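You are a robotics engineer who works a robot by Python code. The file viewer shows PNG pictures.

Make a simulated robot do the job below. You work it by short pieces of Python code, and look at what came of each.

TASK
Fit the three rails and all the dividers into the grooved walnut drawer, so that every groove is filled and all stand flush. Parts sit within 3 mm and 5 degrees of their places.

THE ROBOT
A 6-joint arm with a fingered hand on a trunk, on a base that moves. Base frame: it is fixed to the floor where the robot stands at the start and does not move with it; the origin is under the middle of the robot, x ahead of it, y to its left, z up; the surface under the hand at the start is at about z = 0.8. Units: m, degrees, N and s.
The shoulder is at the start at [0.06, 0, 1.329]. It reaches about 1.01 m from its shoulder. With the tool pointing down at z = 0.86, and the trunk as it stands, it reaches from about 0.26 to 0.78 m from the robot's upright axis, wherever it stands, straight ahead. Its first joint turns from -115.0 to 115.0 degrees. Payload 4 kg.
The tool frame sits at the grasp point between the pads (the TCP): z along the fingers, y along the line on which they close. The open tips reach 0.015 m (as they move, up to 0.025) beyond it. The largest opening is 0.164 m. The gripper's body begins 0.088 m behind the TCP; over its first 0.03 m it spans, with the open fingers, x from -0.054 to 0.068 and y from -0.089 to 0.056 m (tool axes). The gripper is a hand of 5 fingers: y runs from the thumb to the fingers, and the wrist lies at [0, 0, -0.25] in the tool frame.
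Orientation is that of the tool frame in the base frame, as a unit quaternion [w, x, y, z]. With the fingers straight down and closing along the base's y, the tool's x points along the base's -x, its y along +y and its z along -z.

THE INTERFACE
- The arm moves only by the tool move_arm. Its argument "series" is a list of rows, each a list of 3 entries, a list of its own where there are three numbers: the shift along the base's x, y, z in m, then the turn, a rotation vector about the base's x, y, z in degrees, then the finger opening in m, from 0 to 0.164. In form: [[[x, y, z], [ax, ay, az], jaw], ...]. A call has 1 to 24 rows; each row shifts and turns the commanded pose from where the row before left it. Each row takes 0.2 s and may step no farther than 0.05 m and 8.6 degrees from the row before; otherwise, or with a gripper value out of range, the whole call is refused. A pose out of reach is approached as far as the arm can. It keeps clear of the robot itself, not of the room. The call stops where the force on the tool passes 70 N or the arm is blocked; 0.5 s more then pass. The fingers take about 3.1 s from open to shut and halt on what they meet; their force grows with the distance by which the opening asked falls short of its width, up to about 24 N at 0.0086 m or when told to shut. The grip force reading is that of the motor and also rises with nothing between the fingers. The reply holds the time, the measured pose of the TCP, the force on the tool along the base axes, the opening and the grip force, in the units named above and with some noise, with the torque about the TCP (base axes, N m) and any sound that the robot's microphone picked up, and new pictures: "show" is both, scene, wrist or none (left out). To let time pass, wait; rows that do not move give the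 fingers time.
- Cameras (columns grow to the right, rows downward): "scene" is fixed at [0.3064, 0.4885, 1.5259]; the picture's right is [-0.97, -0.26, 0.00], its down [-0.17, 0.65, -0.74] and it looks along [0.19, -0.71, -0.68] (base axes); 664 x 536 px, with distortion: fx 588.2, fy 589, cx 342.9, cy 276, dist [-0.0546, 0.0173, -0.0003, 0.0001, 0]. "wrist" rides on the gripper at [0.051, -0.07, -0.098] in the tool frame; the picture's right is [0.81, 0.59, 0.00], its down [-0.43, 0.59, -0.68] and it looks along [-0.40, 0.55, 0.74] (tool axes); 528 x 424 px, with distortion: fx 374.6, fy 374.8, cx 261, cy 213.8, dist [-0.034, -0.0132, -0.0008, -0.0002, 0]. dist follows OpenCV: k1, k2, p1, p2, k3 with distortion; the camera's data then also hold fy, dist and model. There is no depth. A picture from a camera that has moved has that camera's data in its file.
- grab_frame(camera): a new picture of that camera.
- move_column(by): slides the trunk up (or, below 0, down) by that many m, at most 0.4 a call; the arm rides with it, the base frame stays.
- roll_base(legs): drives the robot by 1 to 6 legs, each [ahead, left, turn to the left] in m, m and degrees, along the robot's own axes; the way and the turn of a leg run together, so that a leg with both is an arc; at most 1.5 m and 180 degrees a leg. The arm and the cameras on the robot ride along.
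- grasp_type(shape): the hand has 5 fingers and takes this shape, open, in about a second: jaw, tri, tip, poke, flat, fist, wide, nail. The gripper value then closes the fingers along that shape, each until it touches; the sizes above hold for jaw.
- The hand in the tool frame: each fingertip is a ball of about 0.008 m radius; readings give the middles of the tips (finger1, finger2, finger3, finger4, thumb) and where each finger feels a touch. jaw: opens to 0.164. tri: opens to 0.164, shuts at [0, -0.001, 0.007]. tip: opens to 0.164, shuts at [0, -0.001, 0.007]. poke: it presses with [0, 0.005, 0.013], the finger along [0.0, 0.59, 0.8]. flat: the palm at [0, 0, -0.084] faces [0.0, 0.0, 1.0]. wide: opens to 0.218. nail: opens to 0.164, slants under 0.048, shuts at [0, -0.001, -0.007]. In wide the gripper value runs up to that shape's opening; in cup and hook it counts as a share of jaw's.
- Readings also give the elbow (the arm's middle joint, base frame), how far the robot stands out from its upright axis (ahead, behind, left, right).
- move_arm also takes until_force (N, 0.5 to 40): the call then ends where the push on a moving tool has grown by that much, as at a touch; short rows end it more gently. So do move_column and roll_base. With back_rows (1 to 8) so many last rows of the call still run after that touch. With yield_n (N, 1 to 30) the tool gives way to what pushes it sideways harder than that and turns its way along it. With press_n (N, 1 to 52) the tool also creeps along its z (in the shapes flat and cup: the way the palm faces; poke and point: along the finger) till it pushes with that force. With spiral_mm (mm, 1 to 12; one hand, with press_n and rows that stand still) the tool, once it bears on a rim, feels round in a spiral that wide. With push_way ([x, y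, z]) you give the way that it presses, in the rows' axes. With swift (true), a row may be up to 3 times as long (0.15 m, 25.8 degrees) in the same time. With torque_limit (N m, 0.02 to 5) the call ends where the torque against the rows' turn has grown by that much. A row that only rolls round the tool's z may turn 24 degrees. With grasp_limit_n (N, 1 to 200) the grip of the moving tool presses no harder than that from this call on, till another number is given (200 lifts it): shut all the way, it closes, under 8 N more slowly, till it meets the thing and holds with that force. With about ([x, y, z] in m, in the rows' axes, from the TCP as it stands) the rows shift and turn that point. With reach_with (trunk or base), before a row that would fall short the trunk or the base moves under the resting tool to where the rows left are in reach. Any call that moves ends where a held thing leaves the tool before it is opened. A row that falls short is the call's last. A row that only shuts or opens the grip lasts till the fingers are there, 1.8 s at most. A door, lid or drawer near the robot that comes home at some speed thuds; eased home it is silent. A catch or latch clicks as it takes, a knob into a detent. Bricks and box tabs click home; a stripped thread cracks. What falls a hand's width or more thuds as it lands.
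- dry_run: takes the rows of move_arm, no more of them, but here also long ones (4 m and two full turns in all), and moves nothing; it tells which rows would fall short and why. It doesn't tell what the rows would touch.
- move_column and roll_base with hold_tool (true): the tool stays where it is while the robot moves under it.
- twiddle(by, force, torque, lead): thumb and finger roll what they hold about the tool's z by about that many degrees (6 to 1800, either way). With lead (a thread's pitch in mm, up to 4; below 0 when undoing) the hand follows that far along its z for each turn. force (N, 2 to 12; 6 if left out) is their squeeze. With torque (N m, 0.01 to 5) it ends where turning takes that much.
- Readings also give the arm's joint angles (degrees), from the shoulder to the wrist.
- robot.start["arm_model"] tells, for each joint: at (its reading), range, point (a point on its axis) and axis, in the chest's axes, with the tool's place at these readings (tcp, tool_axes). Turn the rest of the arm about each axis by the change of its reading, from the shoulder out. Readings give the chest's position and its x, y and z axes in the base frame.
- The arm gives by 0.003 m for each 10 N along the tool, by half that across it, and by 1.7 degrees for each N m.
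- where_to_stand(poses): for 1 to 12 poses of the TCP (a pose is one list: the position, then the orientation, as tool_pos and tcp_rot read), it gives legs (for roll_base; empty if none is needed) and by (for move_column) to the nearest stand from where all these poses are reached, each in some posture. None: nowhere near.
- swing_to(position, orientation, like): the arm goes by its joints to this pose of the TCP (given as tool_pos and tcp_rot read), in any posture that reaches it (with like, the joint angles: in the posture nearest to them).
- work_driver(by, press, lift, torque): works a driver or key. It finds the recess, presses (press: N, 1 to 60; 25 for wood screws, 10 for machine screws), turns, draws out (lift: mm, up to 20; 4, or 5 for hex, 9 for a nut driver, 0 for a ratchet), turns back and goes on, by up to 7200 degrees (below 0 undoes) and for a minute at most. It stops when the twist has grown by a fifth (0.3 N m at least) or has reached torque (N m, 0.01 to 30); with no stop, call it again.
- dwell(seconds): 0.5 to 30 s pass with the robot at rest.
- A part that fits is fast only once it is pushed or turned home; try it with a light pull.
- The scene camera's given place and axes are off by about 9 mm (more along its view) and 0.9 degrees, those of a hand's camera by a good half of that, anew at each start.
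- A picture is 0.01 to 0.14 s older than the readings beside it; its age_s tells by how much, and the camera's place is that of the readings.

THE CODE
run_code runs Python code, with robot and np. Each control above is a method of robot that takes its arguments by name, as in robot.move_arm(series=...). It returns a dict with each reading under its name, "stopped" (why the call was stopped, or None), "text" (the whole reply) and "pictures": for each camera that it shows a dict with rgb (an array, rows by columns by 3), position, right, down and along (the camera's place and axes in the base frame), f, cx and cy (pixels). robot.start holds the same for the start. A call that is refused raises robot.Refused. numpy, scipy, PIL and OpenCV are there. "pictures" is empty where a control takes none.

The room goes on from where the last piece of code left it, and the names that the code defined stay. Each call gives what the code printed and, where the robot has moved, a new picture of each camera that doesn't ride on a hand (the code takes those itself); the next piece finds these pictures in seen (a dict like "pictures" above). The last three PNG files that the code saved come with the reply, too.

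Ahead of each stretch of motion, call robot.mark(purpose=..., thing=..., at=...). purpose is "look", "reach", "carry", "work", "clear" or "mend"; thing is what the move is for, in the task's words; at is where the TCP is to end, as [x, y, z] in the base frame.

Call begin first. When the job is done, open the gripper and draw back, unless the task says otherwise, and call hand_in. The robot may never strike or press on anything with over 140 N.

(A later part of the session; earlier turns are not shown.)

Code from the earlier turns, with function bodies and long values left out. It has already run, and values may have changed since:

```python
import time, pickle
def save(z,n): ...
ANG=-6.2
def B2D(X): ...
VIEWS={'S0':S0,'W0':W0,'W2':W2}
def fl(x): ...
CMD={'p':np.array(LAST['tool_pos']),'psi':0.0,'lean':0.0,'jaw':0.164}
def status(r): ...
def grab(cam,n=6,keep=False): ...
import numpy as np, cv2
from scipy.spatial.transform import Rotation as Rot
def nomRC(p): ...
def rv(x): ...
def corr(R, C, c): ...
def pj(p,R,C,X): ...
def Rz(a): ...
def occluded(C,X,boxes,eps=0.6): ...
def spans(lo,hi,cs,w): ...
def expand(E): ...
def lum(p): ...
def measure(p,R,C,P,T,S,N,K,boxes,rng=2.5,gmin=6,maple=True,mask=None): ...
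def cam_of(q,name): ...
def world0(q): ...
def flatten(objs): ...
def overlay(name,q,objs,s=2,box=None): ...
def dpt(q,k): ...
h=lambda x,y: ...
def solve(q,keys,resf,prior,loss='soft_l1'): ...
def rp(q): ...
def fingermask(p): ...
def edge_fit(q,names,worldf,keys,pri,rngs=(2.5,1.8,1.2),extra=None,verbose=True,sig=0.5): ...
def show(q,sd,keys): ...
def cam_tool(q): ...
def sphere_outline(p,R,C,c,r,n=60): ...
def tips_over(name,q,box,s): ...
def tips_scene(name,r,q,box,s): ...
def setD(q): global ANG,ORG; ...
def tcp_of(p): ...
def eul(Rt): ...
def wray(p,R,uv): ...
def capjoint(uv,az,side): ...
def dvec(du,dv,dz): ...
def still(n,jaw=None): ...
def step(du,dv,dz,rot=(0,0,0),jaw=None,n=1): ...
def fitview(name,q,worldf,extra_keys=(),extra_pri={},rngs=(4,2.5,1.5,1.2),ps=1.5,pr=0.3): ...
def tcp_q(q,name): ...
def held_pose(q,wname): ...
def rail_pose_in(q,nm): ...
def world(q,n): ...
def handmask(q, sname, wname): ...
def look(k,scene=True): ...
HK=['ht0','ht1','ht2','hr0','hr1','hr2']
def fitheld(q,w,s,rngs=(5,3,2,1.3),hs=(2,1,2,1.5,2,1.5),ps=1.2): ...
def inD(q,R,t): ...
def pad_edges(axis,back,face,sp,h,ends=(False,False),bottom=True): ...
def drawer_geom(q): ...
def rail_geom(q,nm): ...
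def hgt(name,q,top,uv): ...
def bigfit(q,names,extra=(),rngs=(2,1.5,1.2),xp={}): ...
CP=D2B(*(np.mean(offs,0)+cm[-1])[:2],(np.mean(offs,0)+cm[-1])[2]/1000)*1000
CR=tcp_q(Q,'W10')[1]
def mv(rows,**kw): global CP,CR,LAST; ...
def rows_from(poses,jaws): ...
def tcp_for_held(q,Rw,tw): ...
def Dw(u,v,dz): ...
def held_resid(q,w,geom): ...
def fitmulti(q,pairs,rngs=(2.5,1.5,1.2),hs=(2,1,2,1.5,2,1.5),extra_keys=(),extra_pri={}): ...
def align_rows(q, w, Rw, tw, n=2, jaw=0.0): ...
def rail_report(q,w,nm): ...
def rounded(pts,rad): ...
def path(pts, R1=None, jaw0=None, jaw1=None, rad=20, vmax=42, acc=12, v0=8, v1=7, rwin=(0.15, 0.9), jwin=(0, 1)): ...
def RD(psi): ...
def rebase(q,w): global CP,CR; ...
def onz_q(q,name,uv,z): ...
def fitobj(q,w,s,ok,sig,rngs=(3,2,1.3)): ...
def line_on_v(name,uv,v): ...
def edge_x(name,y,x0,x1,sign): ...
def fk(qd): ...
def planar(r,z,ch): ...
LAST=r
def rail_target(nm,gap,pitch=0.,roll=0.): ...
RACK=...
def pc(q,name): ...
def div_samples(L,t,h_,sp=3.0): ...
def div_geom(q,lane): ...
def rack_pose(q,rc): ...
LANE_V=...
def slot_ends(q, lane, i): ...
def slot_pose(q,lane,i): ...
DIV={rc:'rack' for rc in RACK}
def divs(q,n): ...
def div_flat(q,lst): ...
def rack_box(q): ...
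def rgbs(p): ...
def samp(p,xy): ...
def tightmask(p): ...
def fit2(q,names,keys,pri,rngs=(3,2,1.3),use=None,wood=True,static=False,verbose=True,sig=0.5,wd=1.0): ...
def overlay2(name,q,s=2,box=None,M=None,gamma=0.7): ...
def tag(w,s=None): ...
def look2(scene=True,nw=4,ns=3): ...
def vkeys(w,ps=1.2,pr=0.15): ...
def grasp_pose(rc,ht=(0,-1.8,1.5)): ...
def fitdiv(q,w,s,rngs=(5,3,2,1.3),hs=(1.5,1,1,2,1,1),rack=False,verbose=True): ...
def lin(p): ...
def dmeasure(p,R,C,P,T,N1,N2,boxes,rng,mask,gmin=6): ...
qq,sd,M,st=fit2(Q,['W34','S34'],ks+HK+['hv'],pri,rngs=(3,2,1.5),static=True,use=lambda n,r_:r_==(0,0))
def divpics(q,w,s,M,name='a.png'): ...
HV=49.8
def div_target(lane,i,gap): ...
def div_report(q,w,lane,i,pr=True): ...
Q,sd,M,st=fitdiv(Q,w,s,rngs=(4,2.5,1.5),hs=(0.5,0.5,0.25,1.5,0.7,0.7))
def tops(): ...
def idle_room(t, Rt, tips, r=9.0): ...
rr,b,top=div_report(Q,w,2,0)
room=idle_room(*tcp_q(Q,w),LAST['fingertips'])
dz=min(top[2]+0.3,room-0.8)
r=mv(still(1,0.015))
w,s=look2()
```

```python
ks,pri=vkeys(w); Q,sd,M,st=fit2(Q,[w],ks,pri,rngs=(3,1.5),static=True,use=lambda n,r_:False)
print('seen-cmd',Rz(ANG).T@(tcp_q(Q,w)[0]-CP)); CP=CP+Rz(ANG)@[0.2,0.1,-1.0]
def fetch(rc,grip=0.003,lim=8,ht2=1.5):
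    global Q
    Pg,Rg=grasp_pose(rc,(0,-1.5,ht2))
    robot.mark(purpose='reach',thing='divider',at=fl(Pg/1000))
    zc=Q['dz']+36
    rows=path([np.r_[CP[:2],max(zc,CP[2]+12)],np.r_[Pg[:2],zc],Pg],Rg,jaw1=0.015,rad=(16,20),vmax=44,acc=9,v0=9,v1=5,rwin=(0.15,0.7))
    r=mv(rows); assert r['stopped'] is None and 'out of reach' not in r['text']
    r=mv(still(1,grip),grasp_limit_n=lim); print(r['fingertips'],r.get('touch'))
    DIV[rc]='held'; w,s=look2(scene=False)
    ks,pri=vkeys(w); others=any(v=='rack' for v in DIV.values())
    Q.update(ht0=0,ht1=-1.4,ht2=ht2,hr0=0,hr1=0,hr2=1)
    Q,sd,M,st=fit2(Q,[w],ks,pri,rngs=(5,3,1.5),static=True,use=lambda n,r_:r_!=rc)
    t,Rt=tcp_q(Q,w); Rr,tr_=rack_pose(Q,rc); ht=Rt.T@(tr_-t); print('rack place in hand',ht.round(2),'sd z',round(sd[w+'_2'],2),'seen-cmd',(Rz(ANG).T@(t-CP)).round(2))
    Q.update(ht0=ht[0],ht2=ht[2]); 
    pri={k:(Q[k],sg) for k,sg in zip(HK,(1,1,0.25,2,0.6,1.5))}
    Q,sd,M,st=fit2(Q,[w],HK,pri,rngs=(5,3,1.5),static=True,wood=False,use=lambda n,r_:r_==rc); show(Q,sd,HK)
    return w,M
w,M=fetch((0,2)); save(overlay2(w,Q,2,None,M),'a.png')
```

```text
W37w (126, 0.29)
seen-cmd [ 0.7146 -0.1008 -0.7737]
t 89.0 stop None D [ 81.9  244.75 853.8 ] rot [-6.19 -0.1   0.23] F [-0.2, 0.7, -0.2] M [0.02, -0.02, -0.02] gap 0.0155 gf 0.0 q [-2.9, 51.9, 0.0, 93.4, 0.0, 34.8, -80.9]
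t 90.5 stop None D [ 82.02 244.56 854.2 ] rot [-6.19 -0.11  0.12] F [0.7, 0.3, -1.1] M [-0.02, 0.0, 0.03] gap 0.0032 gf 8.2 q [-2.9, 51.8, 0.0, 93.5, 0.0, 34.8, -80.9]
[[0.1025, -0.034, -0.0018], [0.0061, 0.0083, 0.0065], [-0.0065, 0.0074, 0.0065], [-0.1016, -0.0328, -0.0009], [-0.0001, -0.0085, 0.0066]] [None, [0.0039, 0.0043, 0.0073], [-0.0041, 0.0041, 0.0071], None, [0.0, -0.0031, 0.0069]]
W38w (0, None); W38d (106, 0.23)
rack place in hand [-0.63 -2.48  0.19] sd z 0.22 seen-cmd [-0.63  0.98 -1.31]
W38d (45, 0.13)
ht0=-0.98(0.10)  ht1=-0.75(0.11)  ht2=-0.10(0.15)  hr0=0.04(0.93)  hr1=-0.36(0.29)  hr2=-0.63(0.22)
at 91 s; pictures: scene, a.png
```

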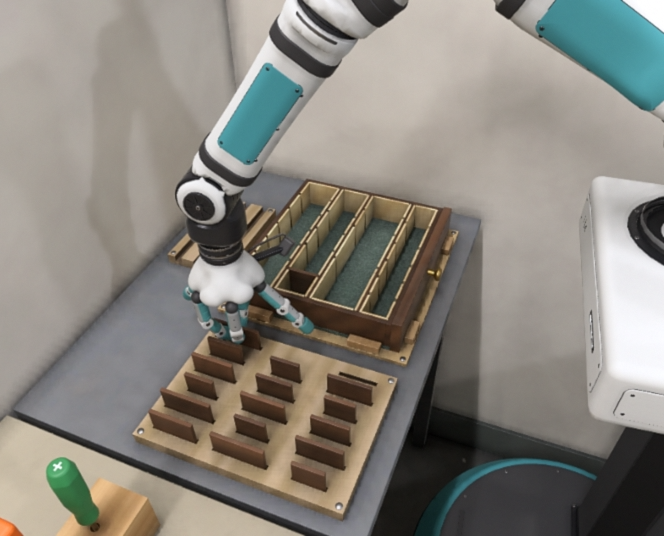

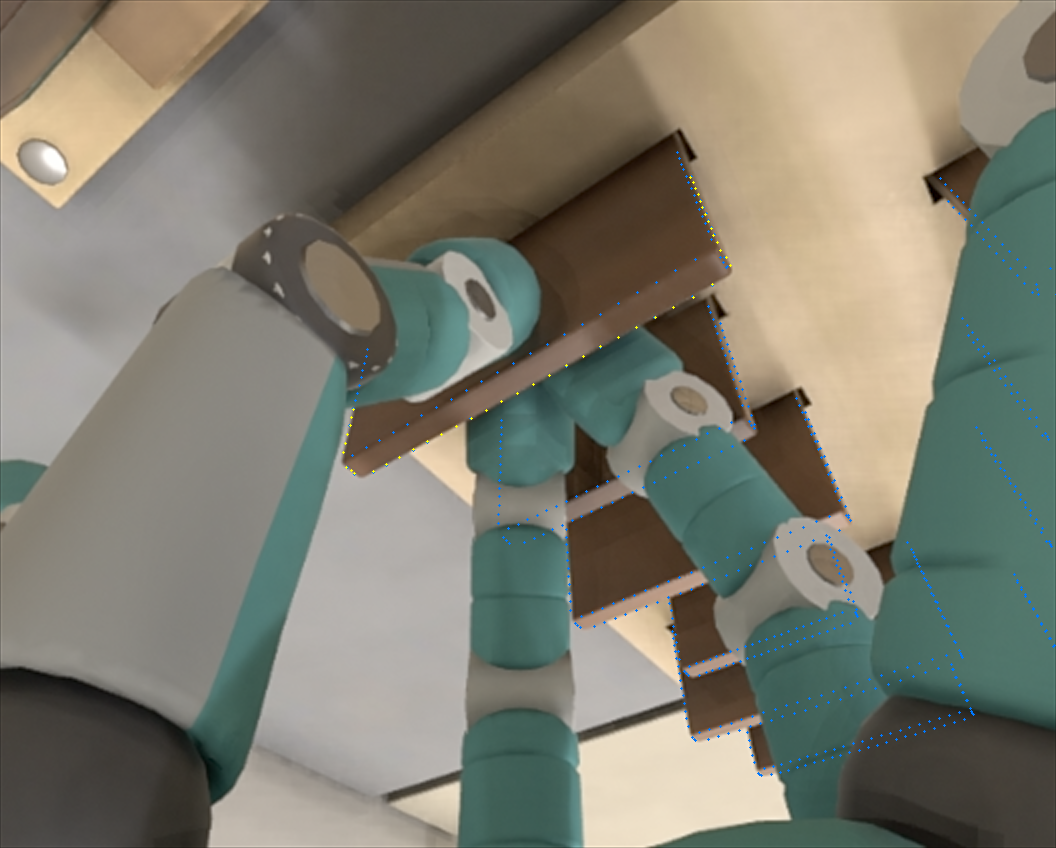

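```python
EXP=dict(hr0=-2.4,ht1=-1.35)
def carry(lane,i,gap=3.8):
    global Q
    Q.update(EXP)
    Pt,Rt=tcp_for_held(Q,*div_target(lane,i,gap))
    robot.mark(purpose='carry',thing='divider to its grooves',at=fl((Pt-[0,0,gap+38])/1000))
    zc=Q['dz']+HV+20
    rows=path([np.r_[CP[:2],zc],np.r_[Pt[:2],zc],Pt],Rt,rad=(22,11),vmax=44,acc=9,v0=7,v1=4,rwin=(0.25,0.8))
    r=mv(rows+still(2)); assert r['stopped'] is None and 'out of reach' not in r['text']
def see(lane,i,first=False):
    global Q
    w,s=look2()
    hs=(0.8,0.6,0.3,2.5,1.0,1.5) if first else (0.5,0.5,0.25,1.5,0.7,0.8)
    Q,sd,M,st=fitdiv(Q,w,s,rngs=(6,4,2.5,1.5) if first else (4,2.5,1.5),hs=hs); rr,b,top=div_report(Q,w,lane,i)
    good=st[(w,'d')][0]>=35 and st[(w,'d')][1]<0.5 and st[(w,'w')][0]>=40 and st[(w,'w')][1]<0.5
    return w,s,M,rr,b,top,good
def need_rot(lane,rr): return abs(rr[2])*np.pi/180*Q['L%d'%lane]/2>0.3 or abs(rr[0])>1.4 or abs(rr[1])>0.9
def square(lane,i,w,gap):
    rows=align_rows(Q,w,*div_target(lane,i,gap),n=1,jaw=CMD['jaw'])
    return mv(rows+still(2))
lane,si=1,0
carry(lane,si); w,s,M,rr,b,top,good=see(lane,si,True); print(good,need_rot(lane,rr),LAST['fingertips']); divpics(Q,w,s,M)
```

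```text
t 93.7 stop None D [-42.24  45.93 916.7 ] rot [-5.85  2.54  0.21] F [-0.6, 0.7, 0.4] M [-0.06, 0.0, -0.04] gap 0.0033 gf 7.7 q [21.6, 32.9, 0.0, 118.9, 4.7, 29.3, -109.9]
W39w (198, 0.29); W39d (63, 0.21); S39d (56, 0.33)
ht0=-0.63(0.10)  ht1=-1.17(0.10)  ht2=-0.93(0.14)  hr0=-1.97(0.12)  hr1=0.33(0.20)  hr2=-1.37(0.16)
W39 rot [ 0.55  0.73 -0.86] bottom mid [-1.22  0.6   3.67] ends v 1.18 0.02 top [-0.59  0.12 53.47] seen-cmd [-0.24 -0.02 -0.97] [ 0.13  0.01 -0.14]
True True [[0.0971, -0.032, 0.0022], [0.0061, 0.0083, 0.0065], [-0.0074, 0.0085, 0.0074], [-0.0956, -0.0307, 0.0019], [-0.0001, -0.0085, 0.0066]]
at 94 s; pictures: scene, a.png
```

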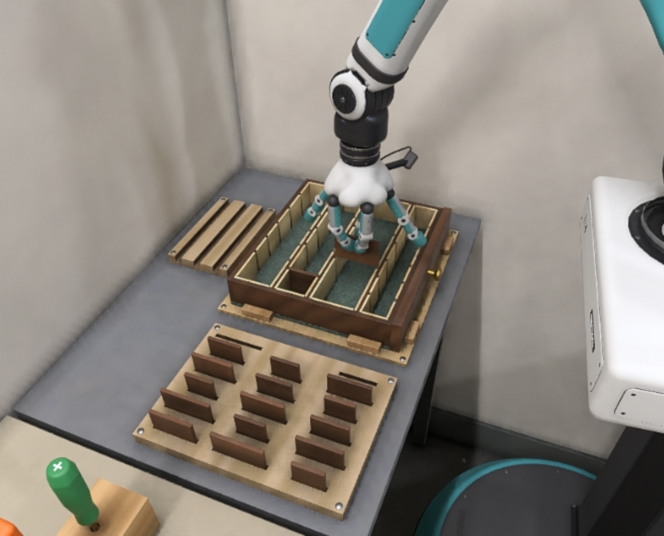

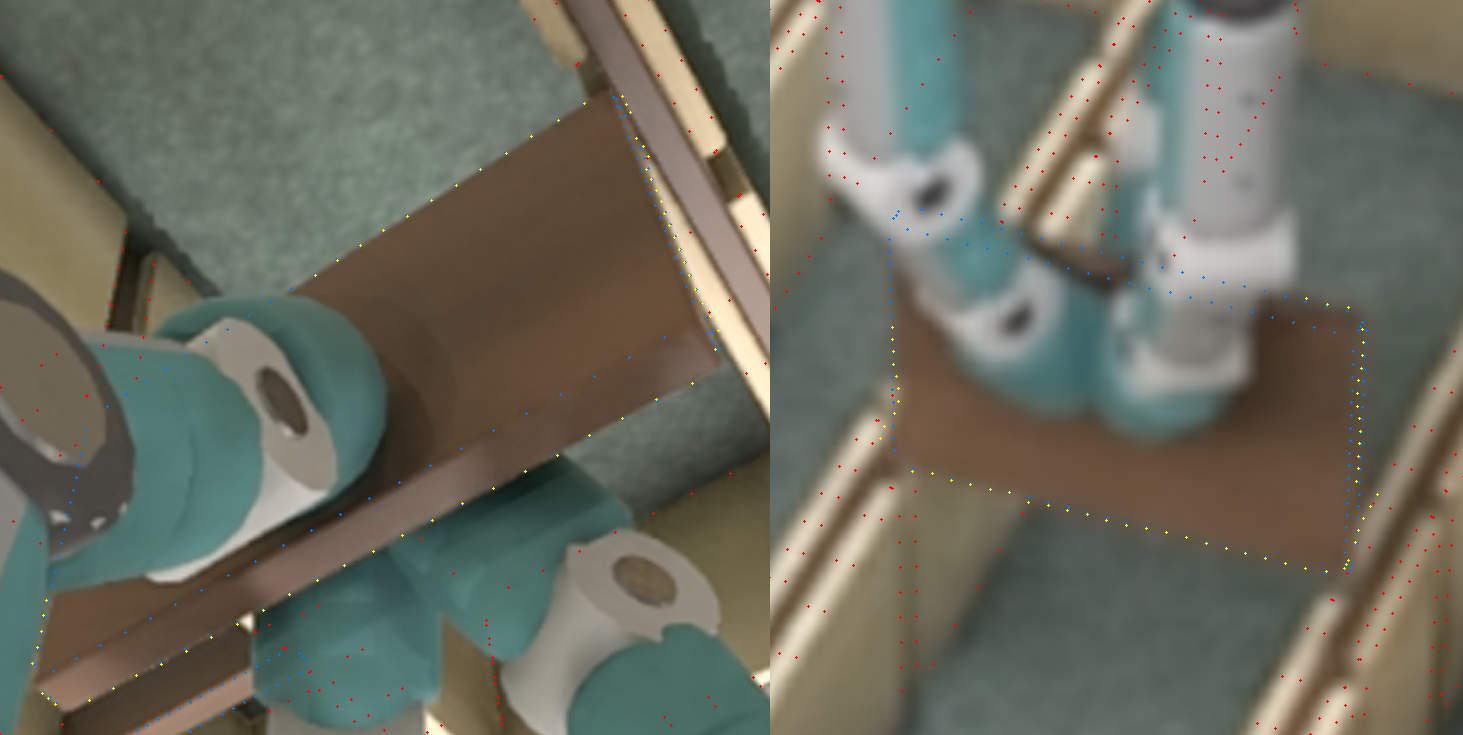

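```python
def sstep(lane,i,d,n=1):
    Rs,_=slot_pose(Q,lane,i); return [[fl(Rs@np.array(d,float)/1000/n),[0.,0.,0.],float(CMD['jaw'])] for _ in range(n)]
def enter(lane,i,b):
    z1=max(b[2]-1.0,0.3)
    return mv(sstep(lane,i,(-b[0],-b[1],-z1))+sstep(lane,i,(0,0,-2.2))+sstep(lane,i,(0,0,-4))+still(1),until_force=2.5)
def home(lane,i,w,top,rc):
    room=idle_room(*tcp_q(Q,w),LAST['fingertips']); dz=min(top[2]+0.2,room-0.8)
    if lane==0: dz=min(dz,top[2]-4)
    robot.mark(purpose='work',thing='divider, down its grooves',at=fl((CP-[0,0,dz])/1000))
    r=mv(sstep(lane,i,(-top[0]*0.8,-top[1]*0.8,-dz),n=int(np.ceil(dz/5))),until_force=4)
    if r['stopped']: return False
    robot.mark(purpose='clear',thing='divider',at=fl((CP+[0,0,25])/1000))
    r=mv(still(1,0.015)); DIV[rc]=(lane,i); print('let go',round(top[2]-dz,1),'mm over its seat'); return True
def check(lane,i,rc):
    global Q
    w,s=look2(); ks,pri=vkeys(w); k='p%d%d_'%(lane,i); pk=[k+'%d'%j for j in range(6)]
    pri.update({a:(0,sg) for a,sg in zip(pk,(0.4,0.4,3,0.5,0.7,0.5))})
    Q,sd,M,st=fit2(Q,[w],ks+pk,pri,rngs=(4,2.5,1.5),static=True,use=lambda n,r_:r_==rc); show(Q,sd,pk)
    print('seen-cmd',(Rz(ANG).T@(tcp_q(Q,w)[0]-CP)).round(2))
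    dzz=Q[pk[2]]
    for a in pk: Q.pop(a)
    return w,s,M,dzz
square(lane,si,w,2.2); w,s,M,rr,b,top,good=see(lane,si); print(good,need_rot(lane,rr))
if good and not need_rot(lane,rr):
    r=enter(lane,si,b); w,s,M,rr,b,top,good=see(lane,si)
divpics(Q,w,s,M)
```

```text
shift [ 0.59 -0.14 -1.49] turn [-0.55 -0.73  0.86]
t 94.3 stop None D [-43.6   48.29 916.5 ] rot [-4.94  1.7  -0.42] F [0.1, -0.2, -0.2] M [0.02, 0.0, 0.03] gap 0.0033 gf 7.9 q [21.3, 32.7, 0.0, 119.6, 3.9, 27.9, -109.8]
W40w (193, 0.32); W40d (62, 0.16); S40d (52, 0.34)
ht0=-0.62(0.09)  ht1=-1.30(0.09)  ht2=-1.11(0.12)  hr0=-1.87(0.12)  hr1=0.31(0.19)  hr2=-1.42(0.15)
W40 rot [-0.02 -0.02 -0.04] bottom mid [-0.96  0.78  2.36] ends v 0.8 0.75 top [-0.98  0.8  52.16] seen-cmd [-1.21  0.91 -0.99] [ 0.01  0.02 -0.13]
True False
t 95.5 stop None D [-42.33  44.91 909.1 ] rot [-4.94  1.7  -0.53] F [-1.0, 0.4, 0.9] M [0.04, 0.02, 0.04] gap 0.0036 gf 8.0 q [21.4, 33.9, 0.0, 118.9, 4.0, 27.4, -110.1]
W41w (200, 0.34); W41d (61, 0.23); S41d (52, 0.28)
ht0=-1.05(0.10)  ht1=-1.47(0.09)  ht2=-1.10(0.12)  hr0=-1.17(0.12)  hr1=1.26(0.18)  hr2=-1.33(0.14)
W41 rot [0.79 0.9  0.03] bottom mid [ 0.94 -0.43 -4.82] ends v -0.46 -0.4 top [ 1.72 -1.12 44.97] seen-cmd [ 0.09 -0.06 -0.6 ] [ 0.13 -0.02 -0.16]
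at 95 s; pictures: scene, a.png
```

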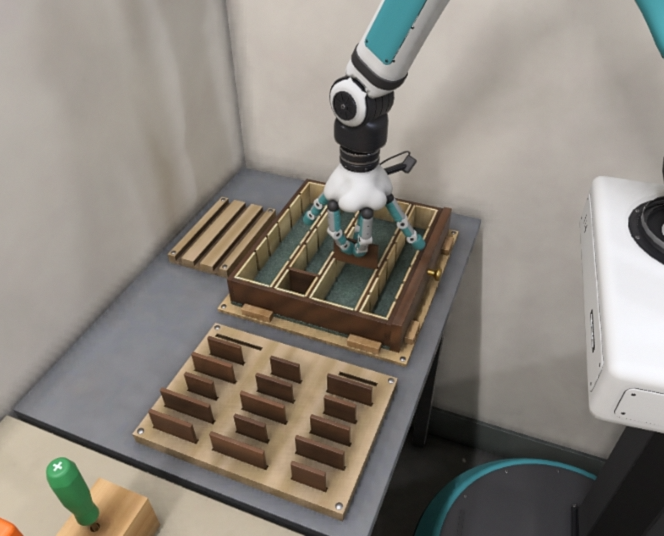

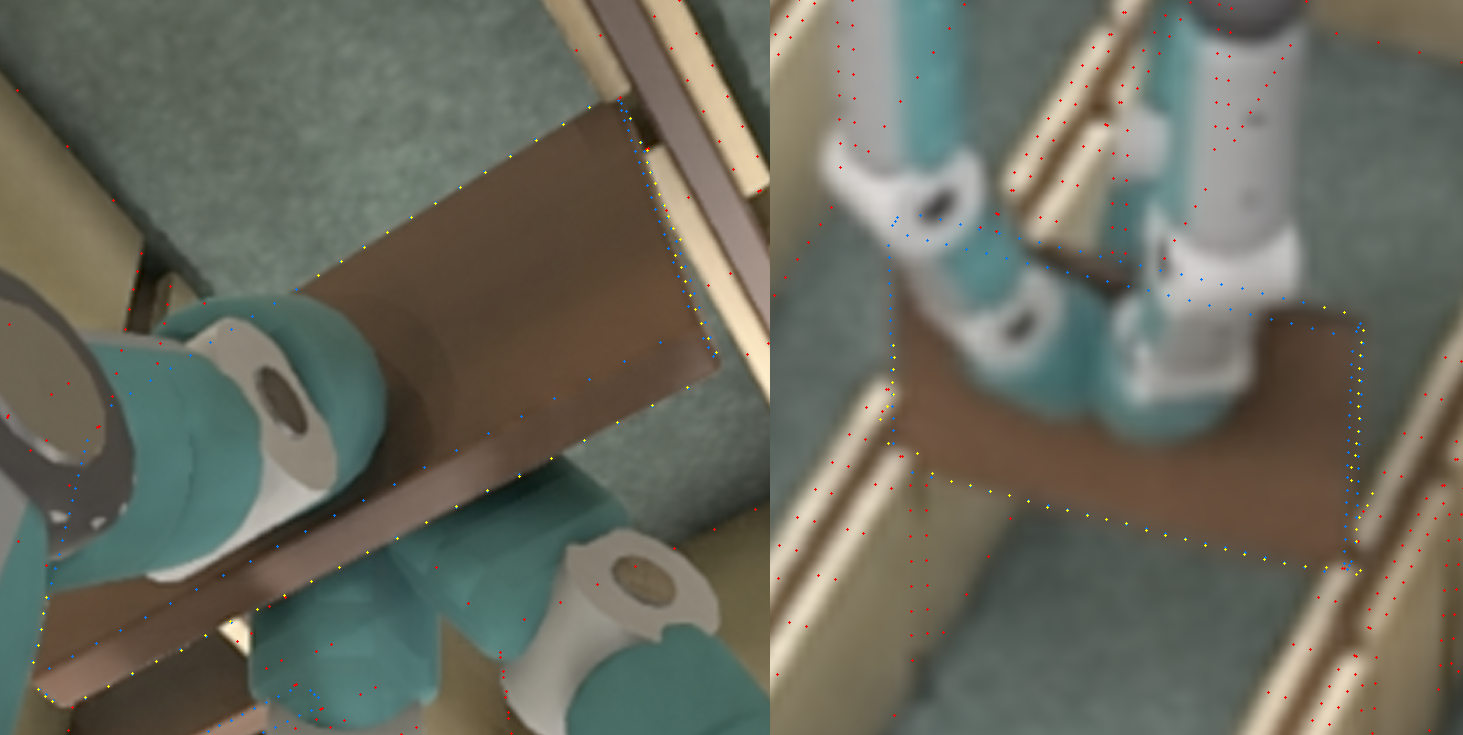

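```python
ok=home(lane,si,w,top,(0,2)); 
w,s,M,dzz=check(lane,si,(0,2))
save(overlay2(w,Q,2,None,M),'a.png')
```

```text
t 97.7 stop None D [-41.69  48.3  882.6 ] rot [-4.94  1.7  -0.53] F [0.5, -0.6, -0.2] M [-0.03, -0.01, 0.02] gap 0.0036 gf 7.7 q [21.1, 37.6, 0.0, 118.3, 4.4, 24.3, -110.2]
t 99.2 stop None D [-41.51  48.52 882.7 ] rot [-4.94  1.7  -0.53] F [-0.4, 0.4, 0.1] M [0.02, 0.01, 0.0] gap 0.0147 gf 0.1 q [21.1, 37.6, 0.0, 118.3, 4.5, 24.3, -110.2]
let go 18.8 mm over its seat
W42w (225, 0.41); W42d (29, 0.23)
p10_0=1.05(0.12)  p10_1=-0.21(0.22)  p10_2=0.11(0.35)  p10_3=-0.07(0.25)  p10_4=-0.40(0.47)  p10_5=-0.04(0.30)
seen-cmd [ 0.56  1.19 -0.47]
at 99 s; pictures: scene, a.png
```

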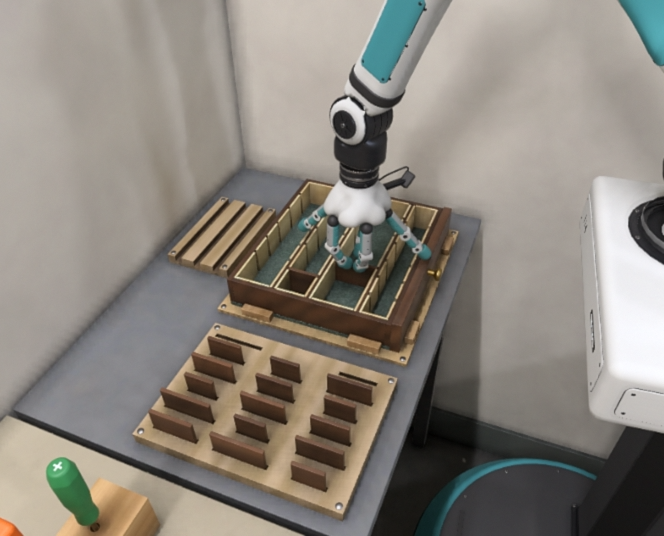

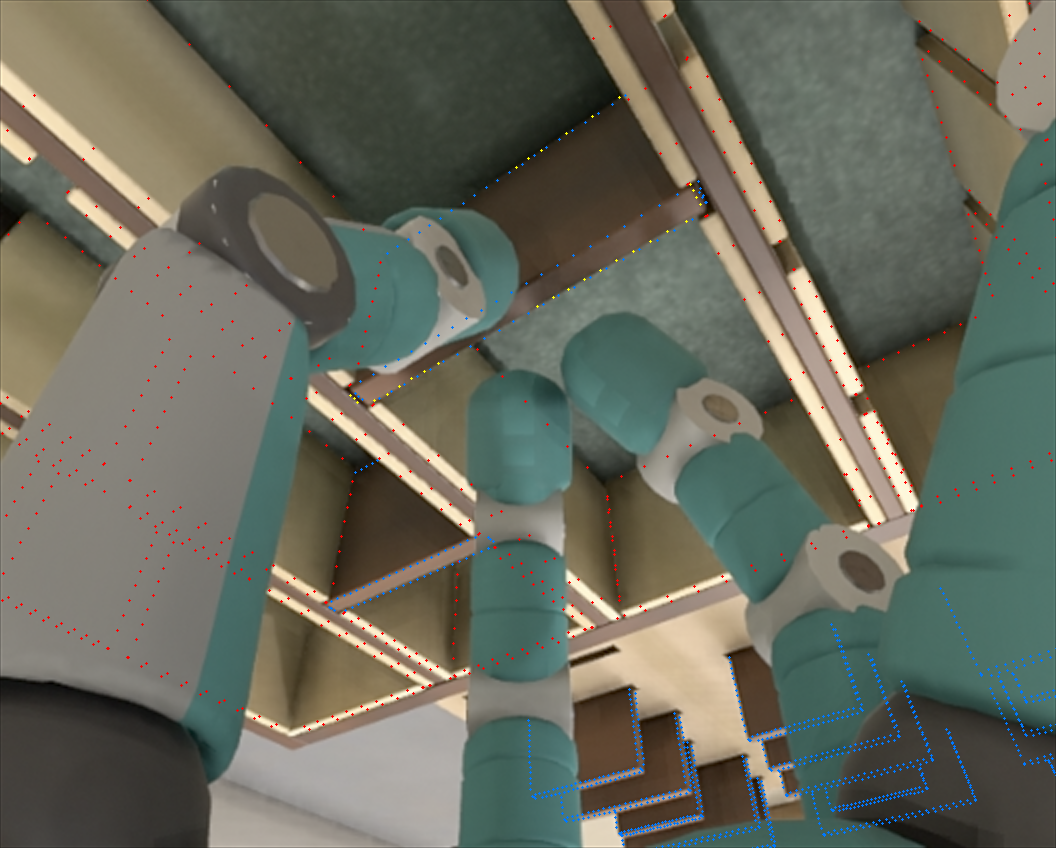

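```python
RK=[n+'p%d'%i for n in 'CAB' for i in (0,1,4,5)]; RS=[0.35,0.2,0.3,0.12]*3
def fitdiv(q,w,s,rngs,hs):
    ks,pri=vkeys(w); pri.update({k:(q[k],sg) for k,sg in zip(HK,hs)}); st_=VIEWS[w]['div']
    pri.update({k:(0.7*q.get(k,0.),sg) for k,sg in zip(RK,RS)})
    q,sd,M,st=fit2(q,[w,s],ks+HK+RK,pri,rngs=rngs,static=False,use=lambda n,rc:st_[rc]=='held',verbose=False)
    print('  fit',list(st.values()),'held',np.array([q[k] for k in HK]).round(2),'rails u',[round(q[n+'p0'],2) for n in 'CAB'])
    return q,sd,M,st
def status(r):
    if r['stopped'] or 'out of reach' in r['text'] or 'sound' in r['text']: print('!!',r['text'])
    print('  t',r['time'],'D',B2D(r['tool_pos'])[0].round(1),'F',r['force'],'gap',r['finger_gap'],'gf',r['grip_force'])
OFF=np.array([0.1,0.2,0.])
def fetch(rc,ht2=2.0):
    global Q
    Pg,Rg=grasp_pose(rc,(0,-1.5,ht2)); Pg=Pg+Rz(ANG)@[0.3,-0.6,0.4+0.45*rc[1]]
    robot.mark(purpose='reach',thing='divider',at=fl(Pg/1000))
    zc=Q['dz']+38
    rows=path([np.r_[CP[:2],max(zc,CP[2]+14)],np.r_[Pg[:2],zc],Pg],Rg,jaw1=0.015,rad=(16,20),vmax=44,acc=8,v0=9,v1=4,rwin=(0.15,0.7))
    r=mv(rows); assert r['stopped'] is None and 'out of reach' not in r['text']
    r=mv(still(1,0.0),grasp_limit_n=8); assert r['grip_force']>6 and sum(x is not None for x in r['touch'])==3, r['text']
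    DIV[rc]='held'; w,s=look2(scene=False)
    ks,pri=vkeys(w,1.0,0.1); Q.update(ht0=0,ht1=-1.2,ht2=ht2,hr0=0,hr1=0,hr2=0)
    Q.update({k:0. for k in ks})
    t,Rt=tcp_q(Q,w); Q.update(zip(ks[:3],0.5*(CP-t)))
    try:
        Q,sd,M,st=fit2(Q,[w],ks,pri,rngs=(5,3,1.5),static=True,use=lambda n,r_:VIEWS[n]['div'][r_]=='rack',verbose=False); sz=sd[w+'_2']
    except Exception as e: sz=1.0
    t,Rt=tcp_q(Q,w); Rr,tr_=rack_pose(Q,rc); ht=Rt.T@(tr_-t)
    Q.update(ht0=ht[0],ht2=ht[2]); pri={k:(Q[k],sg) for k,sg in zip(HK,(1,0.6,max(0.3,sz),2,0.5,1.5))}
    Q,sd,M,st=fit2(Q,[w],HK,pri,rngs=(6,3,1.5),static=True,wood=False,use=lambda n,r_:r_==rc,verbose=False)
    print('  grasp: rack place in hand',ht.round(2),'sd z',round(sz,2),'seen-cmd',(Rz(ANG).T@(t-CP)).round(2),'held',np.array([Q[k] for k in HK]).round(2),list(st.values()))
    assert st[(w,'d')][0]>=25 and st[(w,'d')][1]<0.5
    return w,M
def align_enter(lane,i,w,rr,b):
    dev=Rz(ANG).T@(tcp_q(Q,w)[0]-CP)-OFF; dev[2]=0; dev=np.clip(dev,-1.2,1.2)*0.5
    if need_rot(lane,rr):
        rows=align_rows(Q,w,*div_target(lane,i,1.6),n=1,jaw=0.); rows[0][0]=fl(np.array(rows[0][0])+Rz(ANG)@dev/1000); rows+=still(1)
    else: rows=sstep(lane,i,(-b[0]+dev[0],-b[1]+dev[1],-max(b[2]-1.4,0.3)))
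    return mv(rows+sstep(lane,i,(0,0,-2.6))+sstep(lane,i,(0,0,-4))+still(1),until_force=2.5)
def idle2(w):
    t,Rt=tcp_q(Q,w); sat=[[0.092,-0.030,0.004],0,0,[-0.092,-0.030,0.004]]
    return min(idle_room(t,Rt,LAST['fingertips']),idle_room(t,Rt,sat)+0.5)
def home(lane,i,w,top,rc):
    dz=min(top[2]+0.2,idle2(w)-0.8)
    if lane==0: dz=min(dz,top[2]-5)
    robot.mark(purpose='work',thing='divider, down its grooves',at=fl((CP-[0,0,dz])/1000))
    r=mv(sstep(lane,i,(-top[0]*0.7,-top[1]*0.6,-dz),n=int(np.ceil(dz/5))),until_force=4)
    if r['stopped']: return False
    robot.mark(purpose='clear',thing='divider',at=fl((CP+[0,0,20])/1000))
    r=mv(still(1,0.015)); DIV[rc]=(lane,i); print('  let go',round(top[2]-dz,1),'mm over its seat'); return True
def check(lane,i,rc):
    global Q
    w,s=look2(); ks,pri=vkeys(w); k='p%d%d_'%(lane,i); pk=[k+'%d'%j for j in range(6)]
    pri.update({a:(0,sg) for a,sg in zip(pk,(0.4,0.4,3,0.5,0.7,0.5))}); pri.update({k:(0.7*Q.get(k,0.),sg) for k,sg in zip(RK,RS)})
    Q,sd,M,st=fit2(Q,[w,s],ks+pk+RK,pri,rngs=(4,2.5,1.5),static=False,use=lambda n,r_:r_==rc and n[0]=='W',verbose=False)
    p_=np.array([Q[a] for a in pk]); print('  seated:',p_.round(2),'sd z',round(sd[pk[2]],2),list(st.values()),'seen-cmd',(Rz(ANG).T@(tcp_q(Q,w)[0]-CP)).round(2))
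    pic=overlay2(w,Q,3,(130,20,400,250),M)
    for a in pk: Q.pop(a)
    return w,s,pic,abs(p_[2])<1.2 and st[(w,'d')][0]>=12
def nextslot(lane): return min(i for i in range(len(LANE_V[lane])) if (lane,i) not in DIV.values())
PICS=[]
def finish(rc,lane,si,w,s,M,rr,b,top,good):
    global CUR
    for k in range(2):
        if good and (np.abs(b[:2]).max()>2.6 or np.abs(rr).max()>2.6):
            square(lane,si,w,2.8); w,s,M,rr,b,top,good=see(lane,si)
    CUR=(rc,lane,si,w,s,M,rr,b,top,good); divpics(Q,w,s,M)
    assert good,'poor fit'
    r=align_enter(lane,si,w,rr,b); w,s,M,rr,b,top,good=see(lane,si); CUR=(rc,lane,si,w,s,M,rr,b,top,good); divpics(Q,w,s,M)
    assert good and r['stopped'] is None and b[2]<-3.2 and np.abs(rr).max()<2.6,'not entered'
    assert home(lane,si,w,top,rc),'stopped on the way down'
    w,s,pic,ok=check(lane,si,rc); PICS.append(pic); save(np.hstack(PICS[-2:]),'b.png')
    assert ok,'not flush'
def do(rc):
    global CUR
    lane=RACK[rc]; si=nextslot(lane); print('==',rc,'lane',lane,'slot',si)
    w,M=fetch(rc); carry(lane,si); res=see(lane,si,True)
    finish(rc,lane,si,*res)
t0=time.time(); do((1,2)); print(time.time()-t0)
```

```text
== (1, 2) lane 2 slot 1
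  t 102.1 D [ 82.7 280.1 858.7] F [-0.9, 0.6, -0.4] gap 0.0147 gf 0.0
  t 104.0 D [ 83.2 280.2 858.2] F [0.1, 1.0, -0.8] gap 0.0032 gf 7.8
  grasp: rack place in hand [ 0.68 -1.65  2.45] sd z 0.12 seen-cmd [ 0.39  0.74 -0.85] held [ 0.22 -0.63  2.24 -3.01 -1.11 -1.55] [(40, 0.33)]
  t 107.5 D [ 32.2  31.3 920.9] F [-0.4, 0.1, -0.7] gap 0.0026 gf 7.9
  fit [(218, 0.23), (61, 0.2), (863, 0.11), (51, 0.21)] held [ 0.07 -1.36  1.84  0.65  0.94 -1.27] rails u [np.float64(-0.21), np.float64(0.32), np.float64(0.03)]
W44 rot [2.79 2.05 0.53] bottom mid [-1.73  2.18  4.73] ends v 1.9 2.46 top [ 0.06 -0.24 54.44] seen-cmd [ 0.07 -0.05  0.44] [-0.23 -0.03 -0.31]
shift [-0.12  0.33 -1.9 ] turn [-2.81 -2.03 -0.53]
  t 108.2 D [ 32.   32.5 917.2] F [0.0, -0.2, 0.2] gap 0.0026 gf 7.7
  fit [(225, 0.26), (58, 0.16), (857, 0.11), (49, 0.3)] held [ 0.08 -1.47  1.7   0.71  1.   -1.22] rails u [np.float64(-0.22), np.float64(0.34), np.float64(-0.01)]
W45 rot [0.4  0.09 0.1 ] bottom mid [-0.49  1.27  1.69] ends v 1.22 1.32 top [-0.41  0.92 51.49] seen-cmd [-0.32  1.03 -0.8 ] [ 0.12 -0.02 -0.32]
  t 109.2 D [ 32.7  30.9 909.9] F [0.0, -0.1, -0.8] gap 0.0026 gf 7.9
  fit [(221, 0.24), (56, 0.19), (854, 0.11), (45, 0.33)] held [ 0.11 -1.6   1.52  0.82  0.97 -1.23] rails u [np.float64(-0.21), np.float64(0.33), np.float64(-0.02)]
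W46 rot [0.55 0.13 0.08] bottom mid [-0.09 -0.   -5.02] ends v -0.04 0.04 top [ 0.02 -0.48 44.78] seen-cmd [-0.15  0.61 -0.79] [ 0.17  0.04 -0.3 ]
  t 111.2 D [ 34.   31.9 875.5] F [-0.7, 0.5, 0.8] gap 0.0025 gf 8.0
  t 112.7 D [ 34.   31.9 876. ] F [-0.1, 0.3, 0.1] gap 0.0143 gf 0.0
  let go 9.0 mm over its seat
  seated: [ 0.13 -0.33  0.23 -0.17 -0.02 -0.24] sd z 0.46 [(207, 0.31), (16, 0.29), (826, 0.12)] seen-cmd [0.37 0.51 0.22]
47.438724756240845
at 113 s; pictures: scene, a.png, b.png
```

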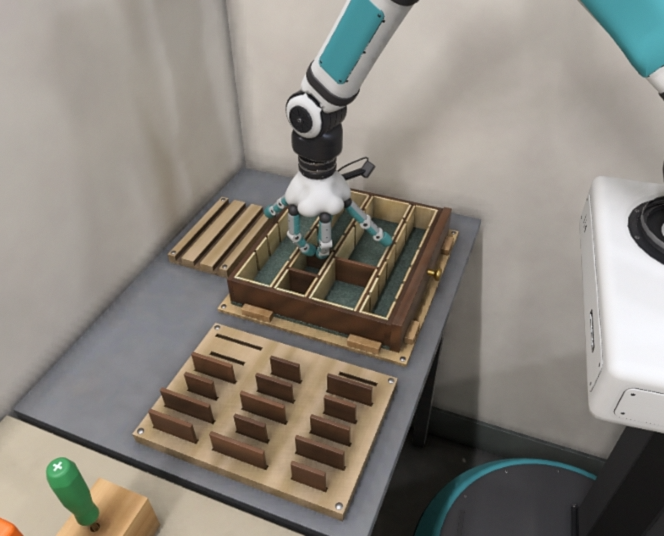

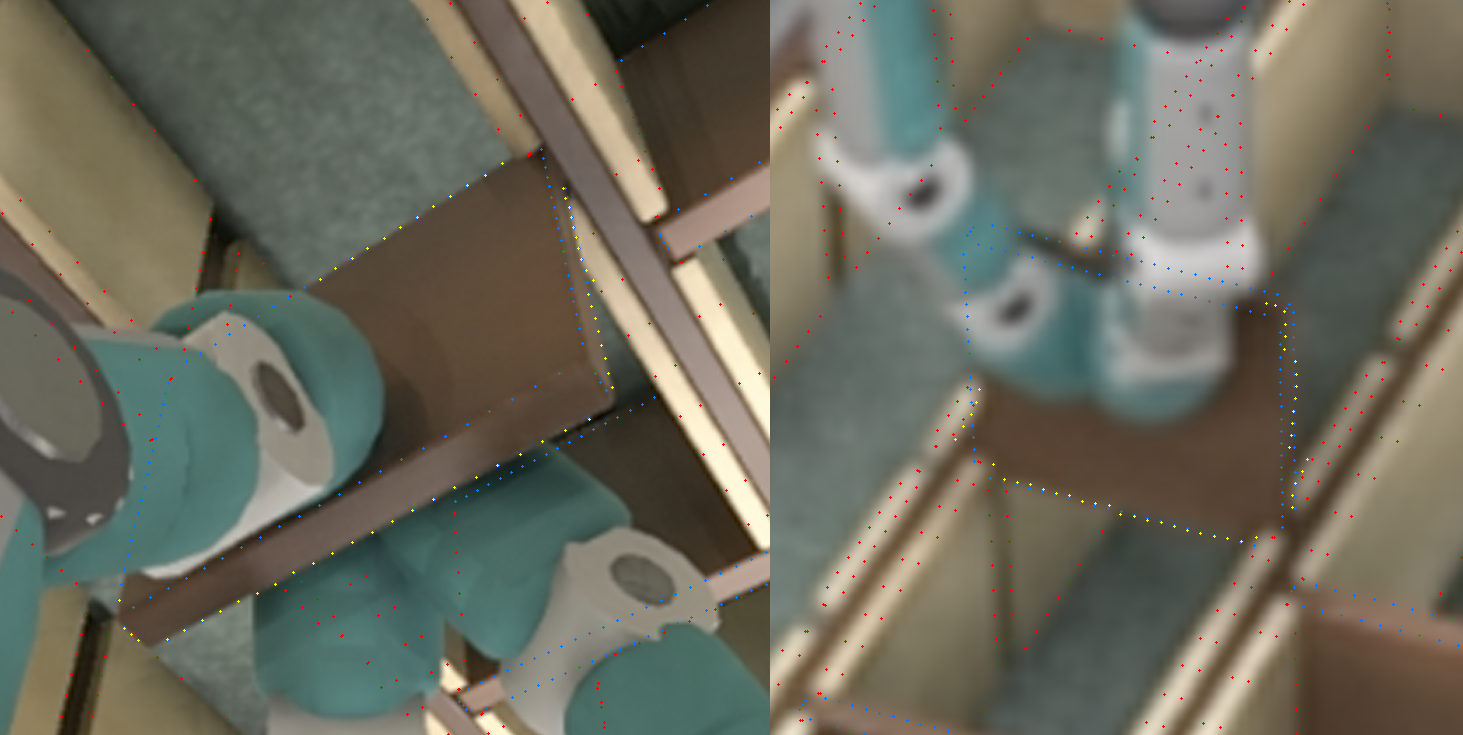

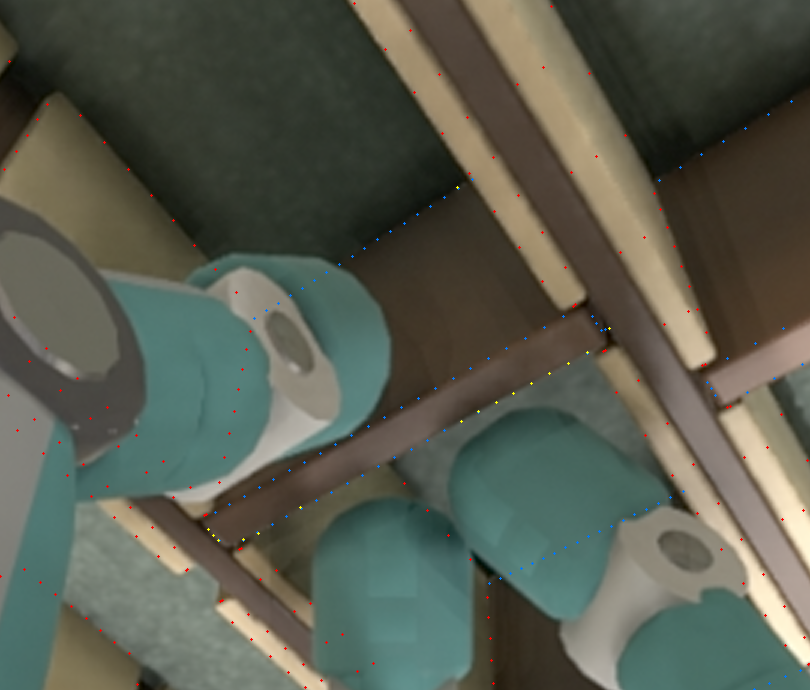

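```python
EXP=dict(hr0=-1.2,hr1=0.3,ht1=-1.35); OFF=np.array([0.1,0.4,0.])
do((1,1))
```

```text
== (1, 1) lane 0 slot 0
  t 116.2 D [-16.9 279.3 857.9] F [0.1, 0.3, -0.4] gap 0.0148 gf 0.0
  t 117.3 D [-16.9 279.2 857.9] F [0.5, 0.0, 0.4] gap 0.0025 gf 7.8
  grasp: rack place in hand [ 0.67 -1.57  1.89] sd z 0.11 seen-cmd [ 0.38  0.67 -0.96] held [ 0.13 -1.12  2.32 -6.39 -0.44  1.58] [(35, 0.25)]
  t 120.0 D [-109.5  109.5  919.9] F [0.3, -0.1, 0.5] gap 0.0033 gf 8.0
  fit [(117, 0.24), (49, 0.25), (762, 0.11), (44, 0.33)] held [ 0.14 -1.11  2.27 -0.72 -0.58  1.99] rails u [np.float64(-0.36), np.float64(0.38), np.float64(0.27)]
W49 rot [ 0.26 -0.64  0.45] bottom mid [ 0.52 -0.03  4.27] ends v -0.2 0.15 top [-0.04 -0.25 54.07] seen-cmd [-0.1  -0.46  0.4 ] [-0.21  0.24  0.1 ]
  t 121.0 D [-109.4  108.3  910.4] F [0.4, 1.2, -0.1] gap 0.0033 gf 8.0
  fit [(99, 0.19), (49, 0.23), (717, 0.11), (32, 0.52)] held [ 0.33 -1.28  2.07 -0.44 -0.68  2.14] rails u [np.float64(-0.38), np.float64(0.37), np.float64(0.28)]
W50 rot [ 0.42 -0.7   0.56] bottom mid [-0.11 -0.19 -6.  ] ends v -0.41 0.04 top [-0.72 -0.56 43.79] seen-cmd [ 0.03 -0.21 -0.6 ] [-0.33  0.29  0.02]
  t 123.1 D [-109.2  109.   871.4] F [0.1, -0.4, 0.5] gap 0.0027 gf 7.9
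  t 124.6 D [-109.1  109.   871.2] F [-0.5, 0.3, -0.4] gap 0.0154 gf 0.0
  let go 5.0 mm over its seat
  seated: [-0.03  0.03 -0.17  0.01 -0.5   0.42] sd z 0.46 [(92, 0.28), (14, 0.4), (662, 0.11)] seen-cmd [0.07 0.55 0.02]
at 125 s; pictures: scene, a.png, b.png
```

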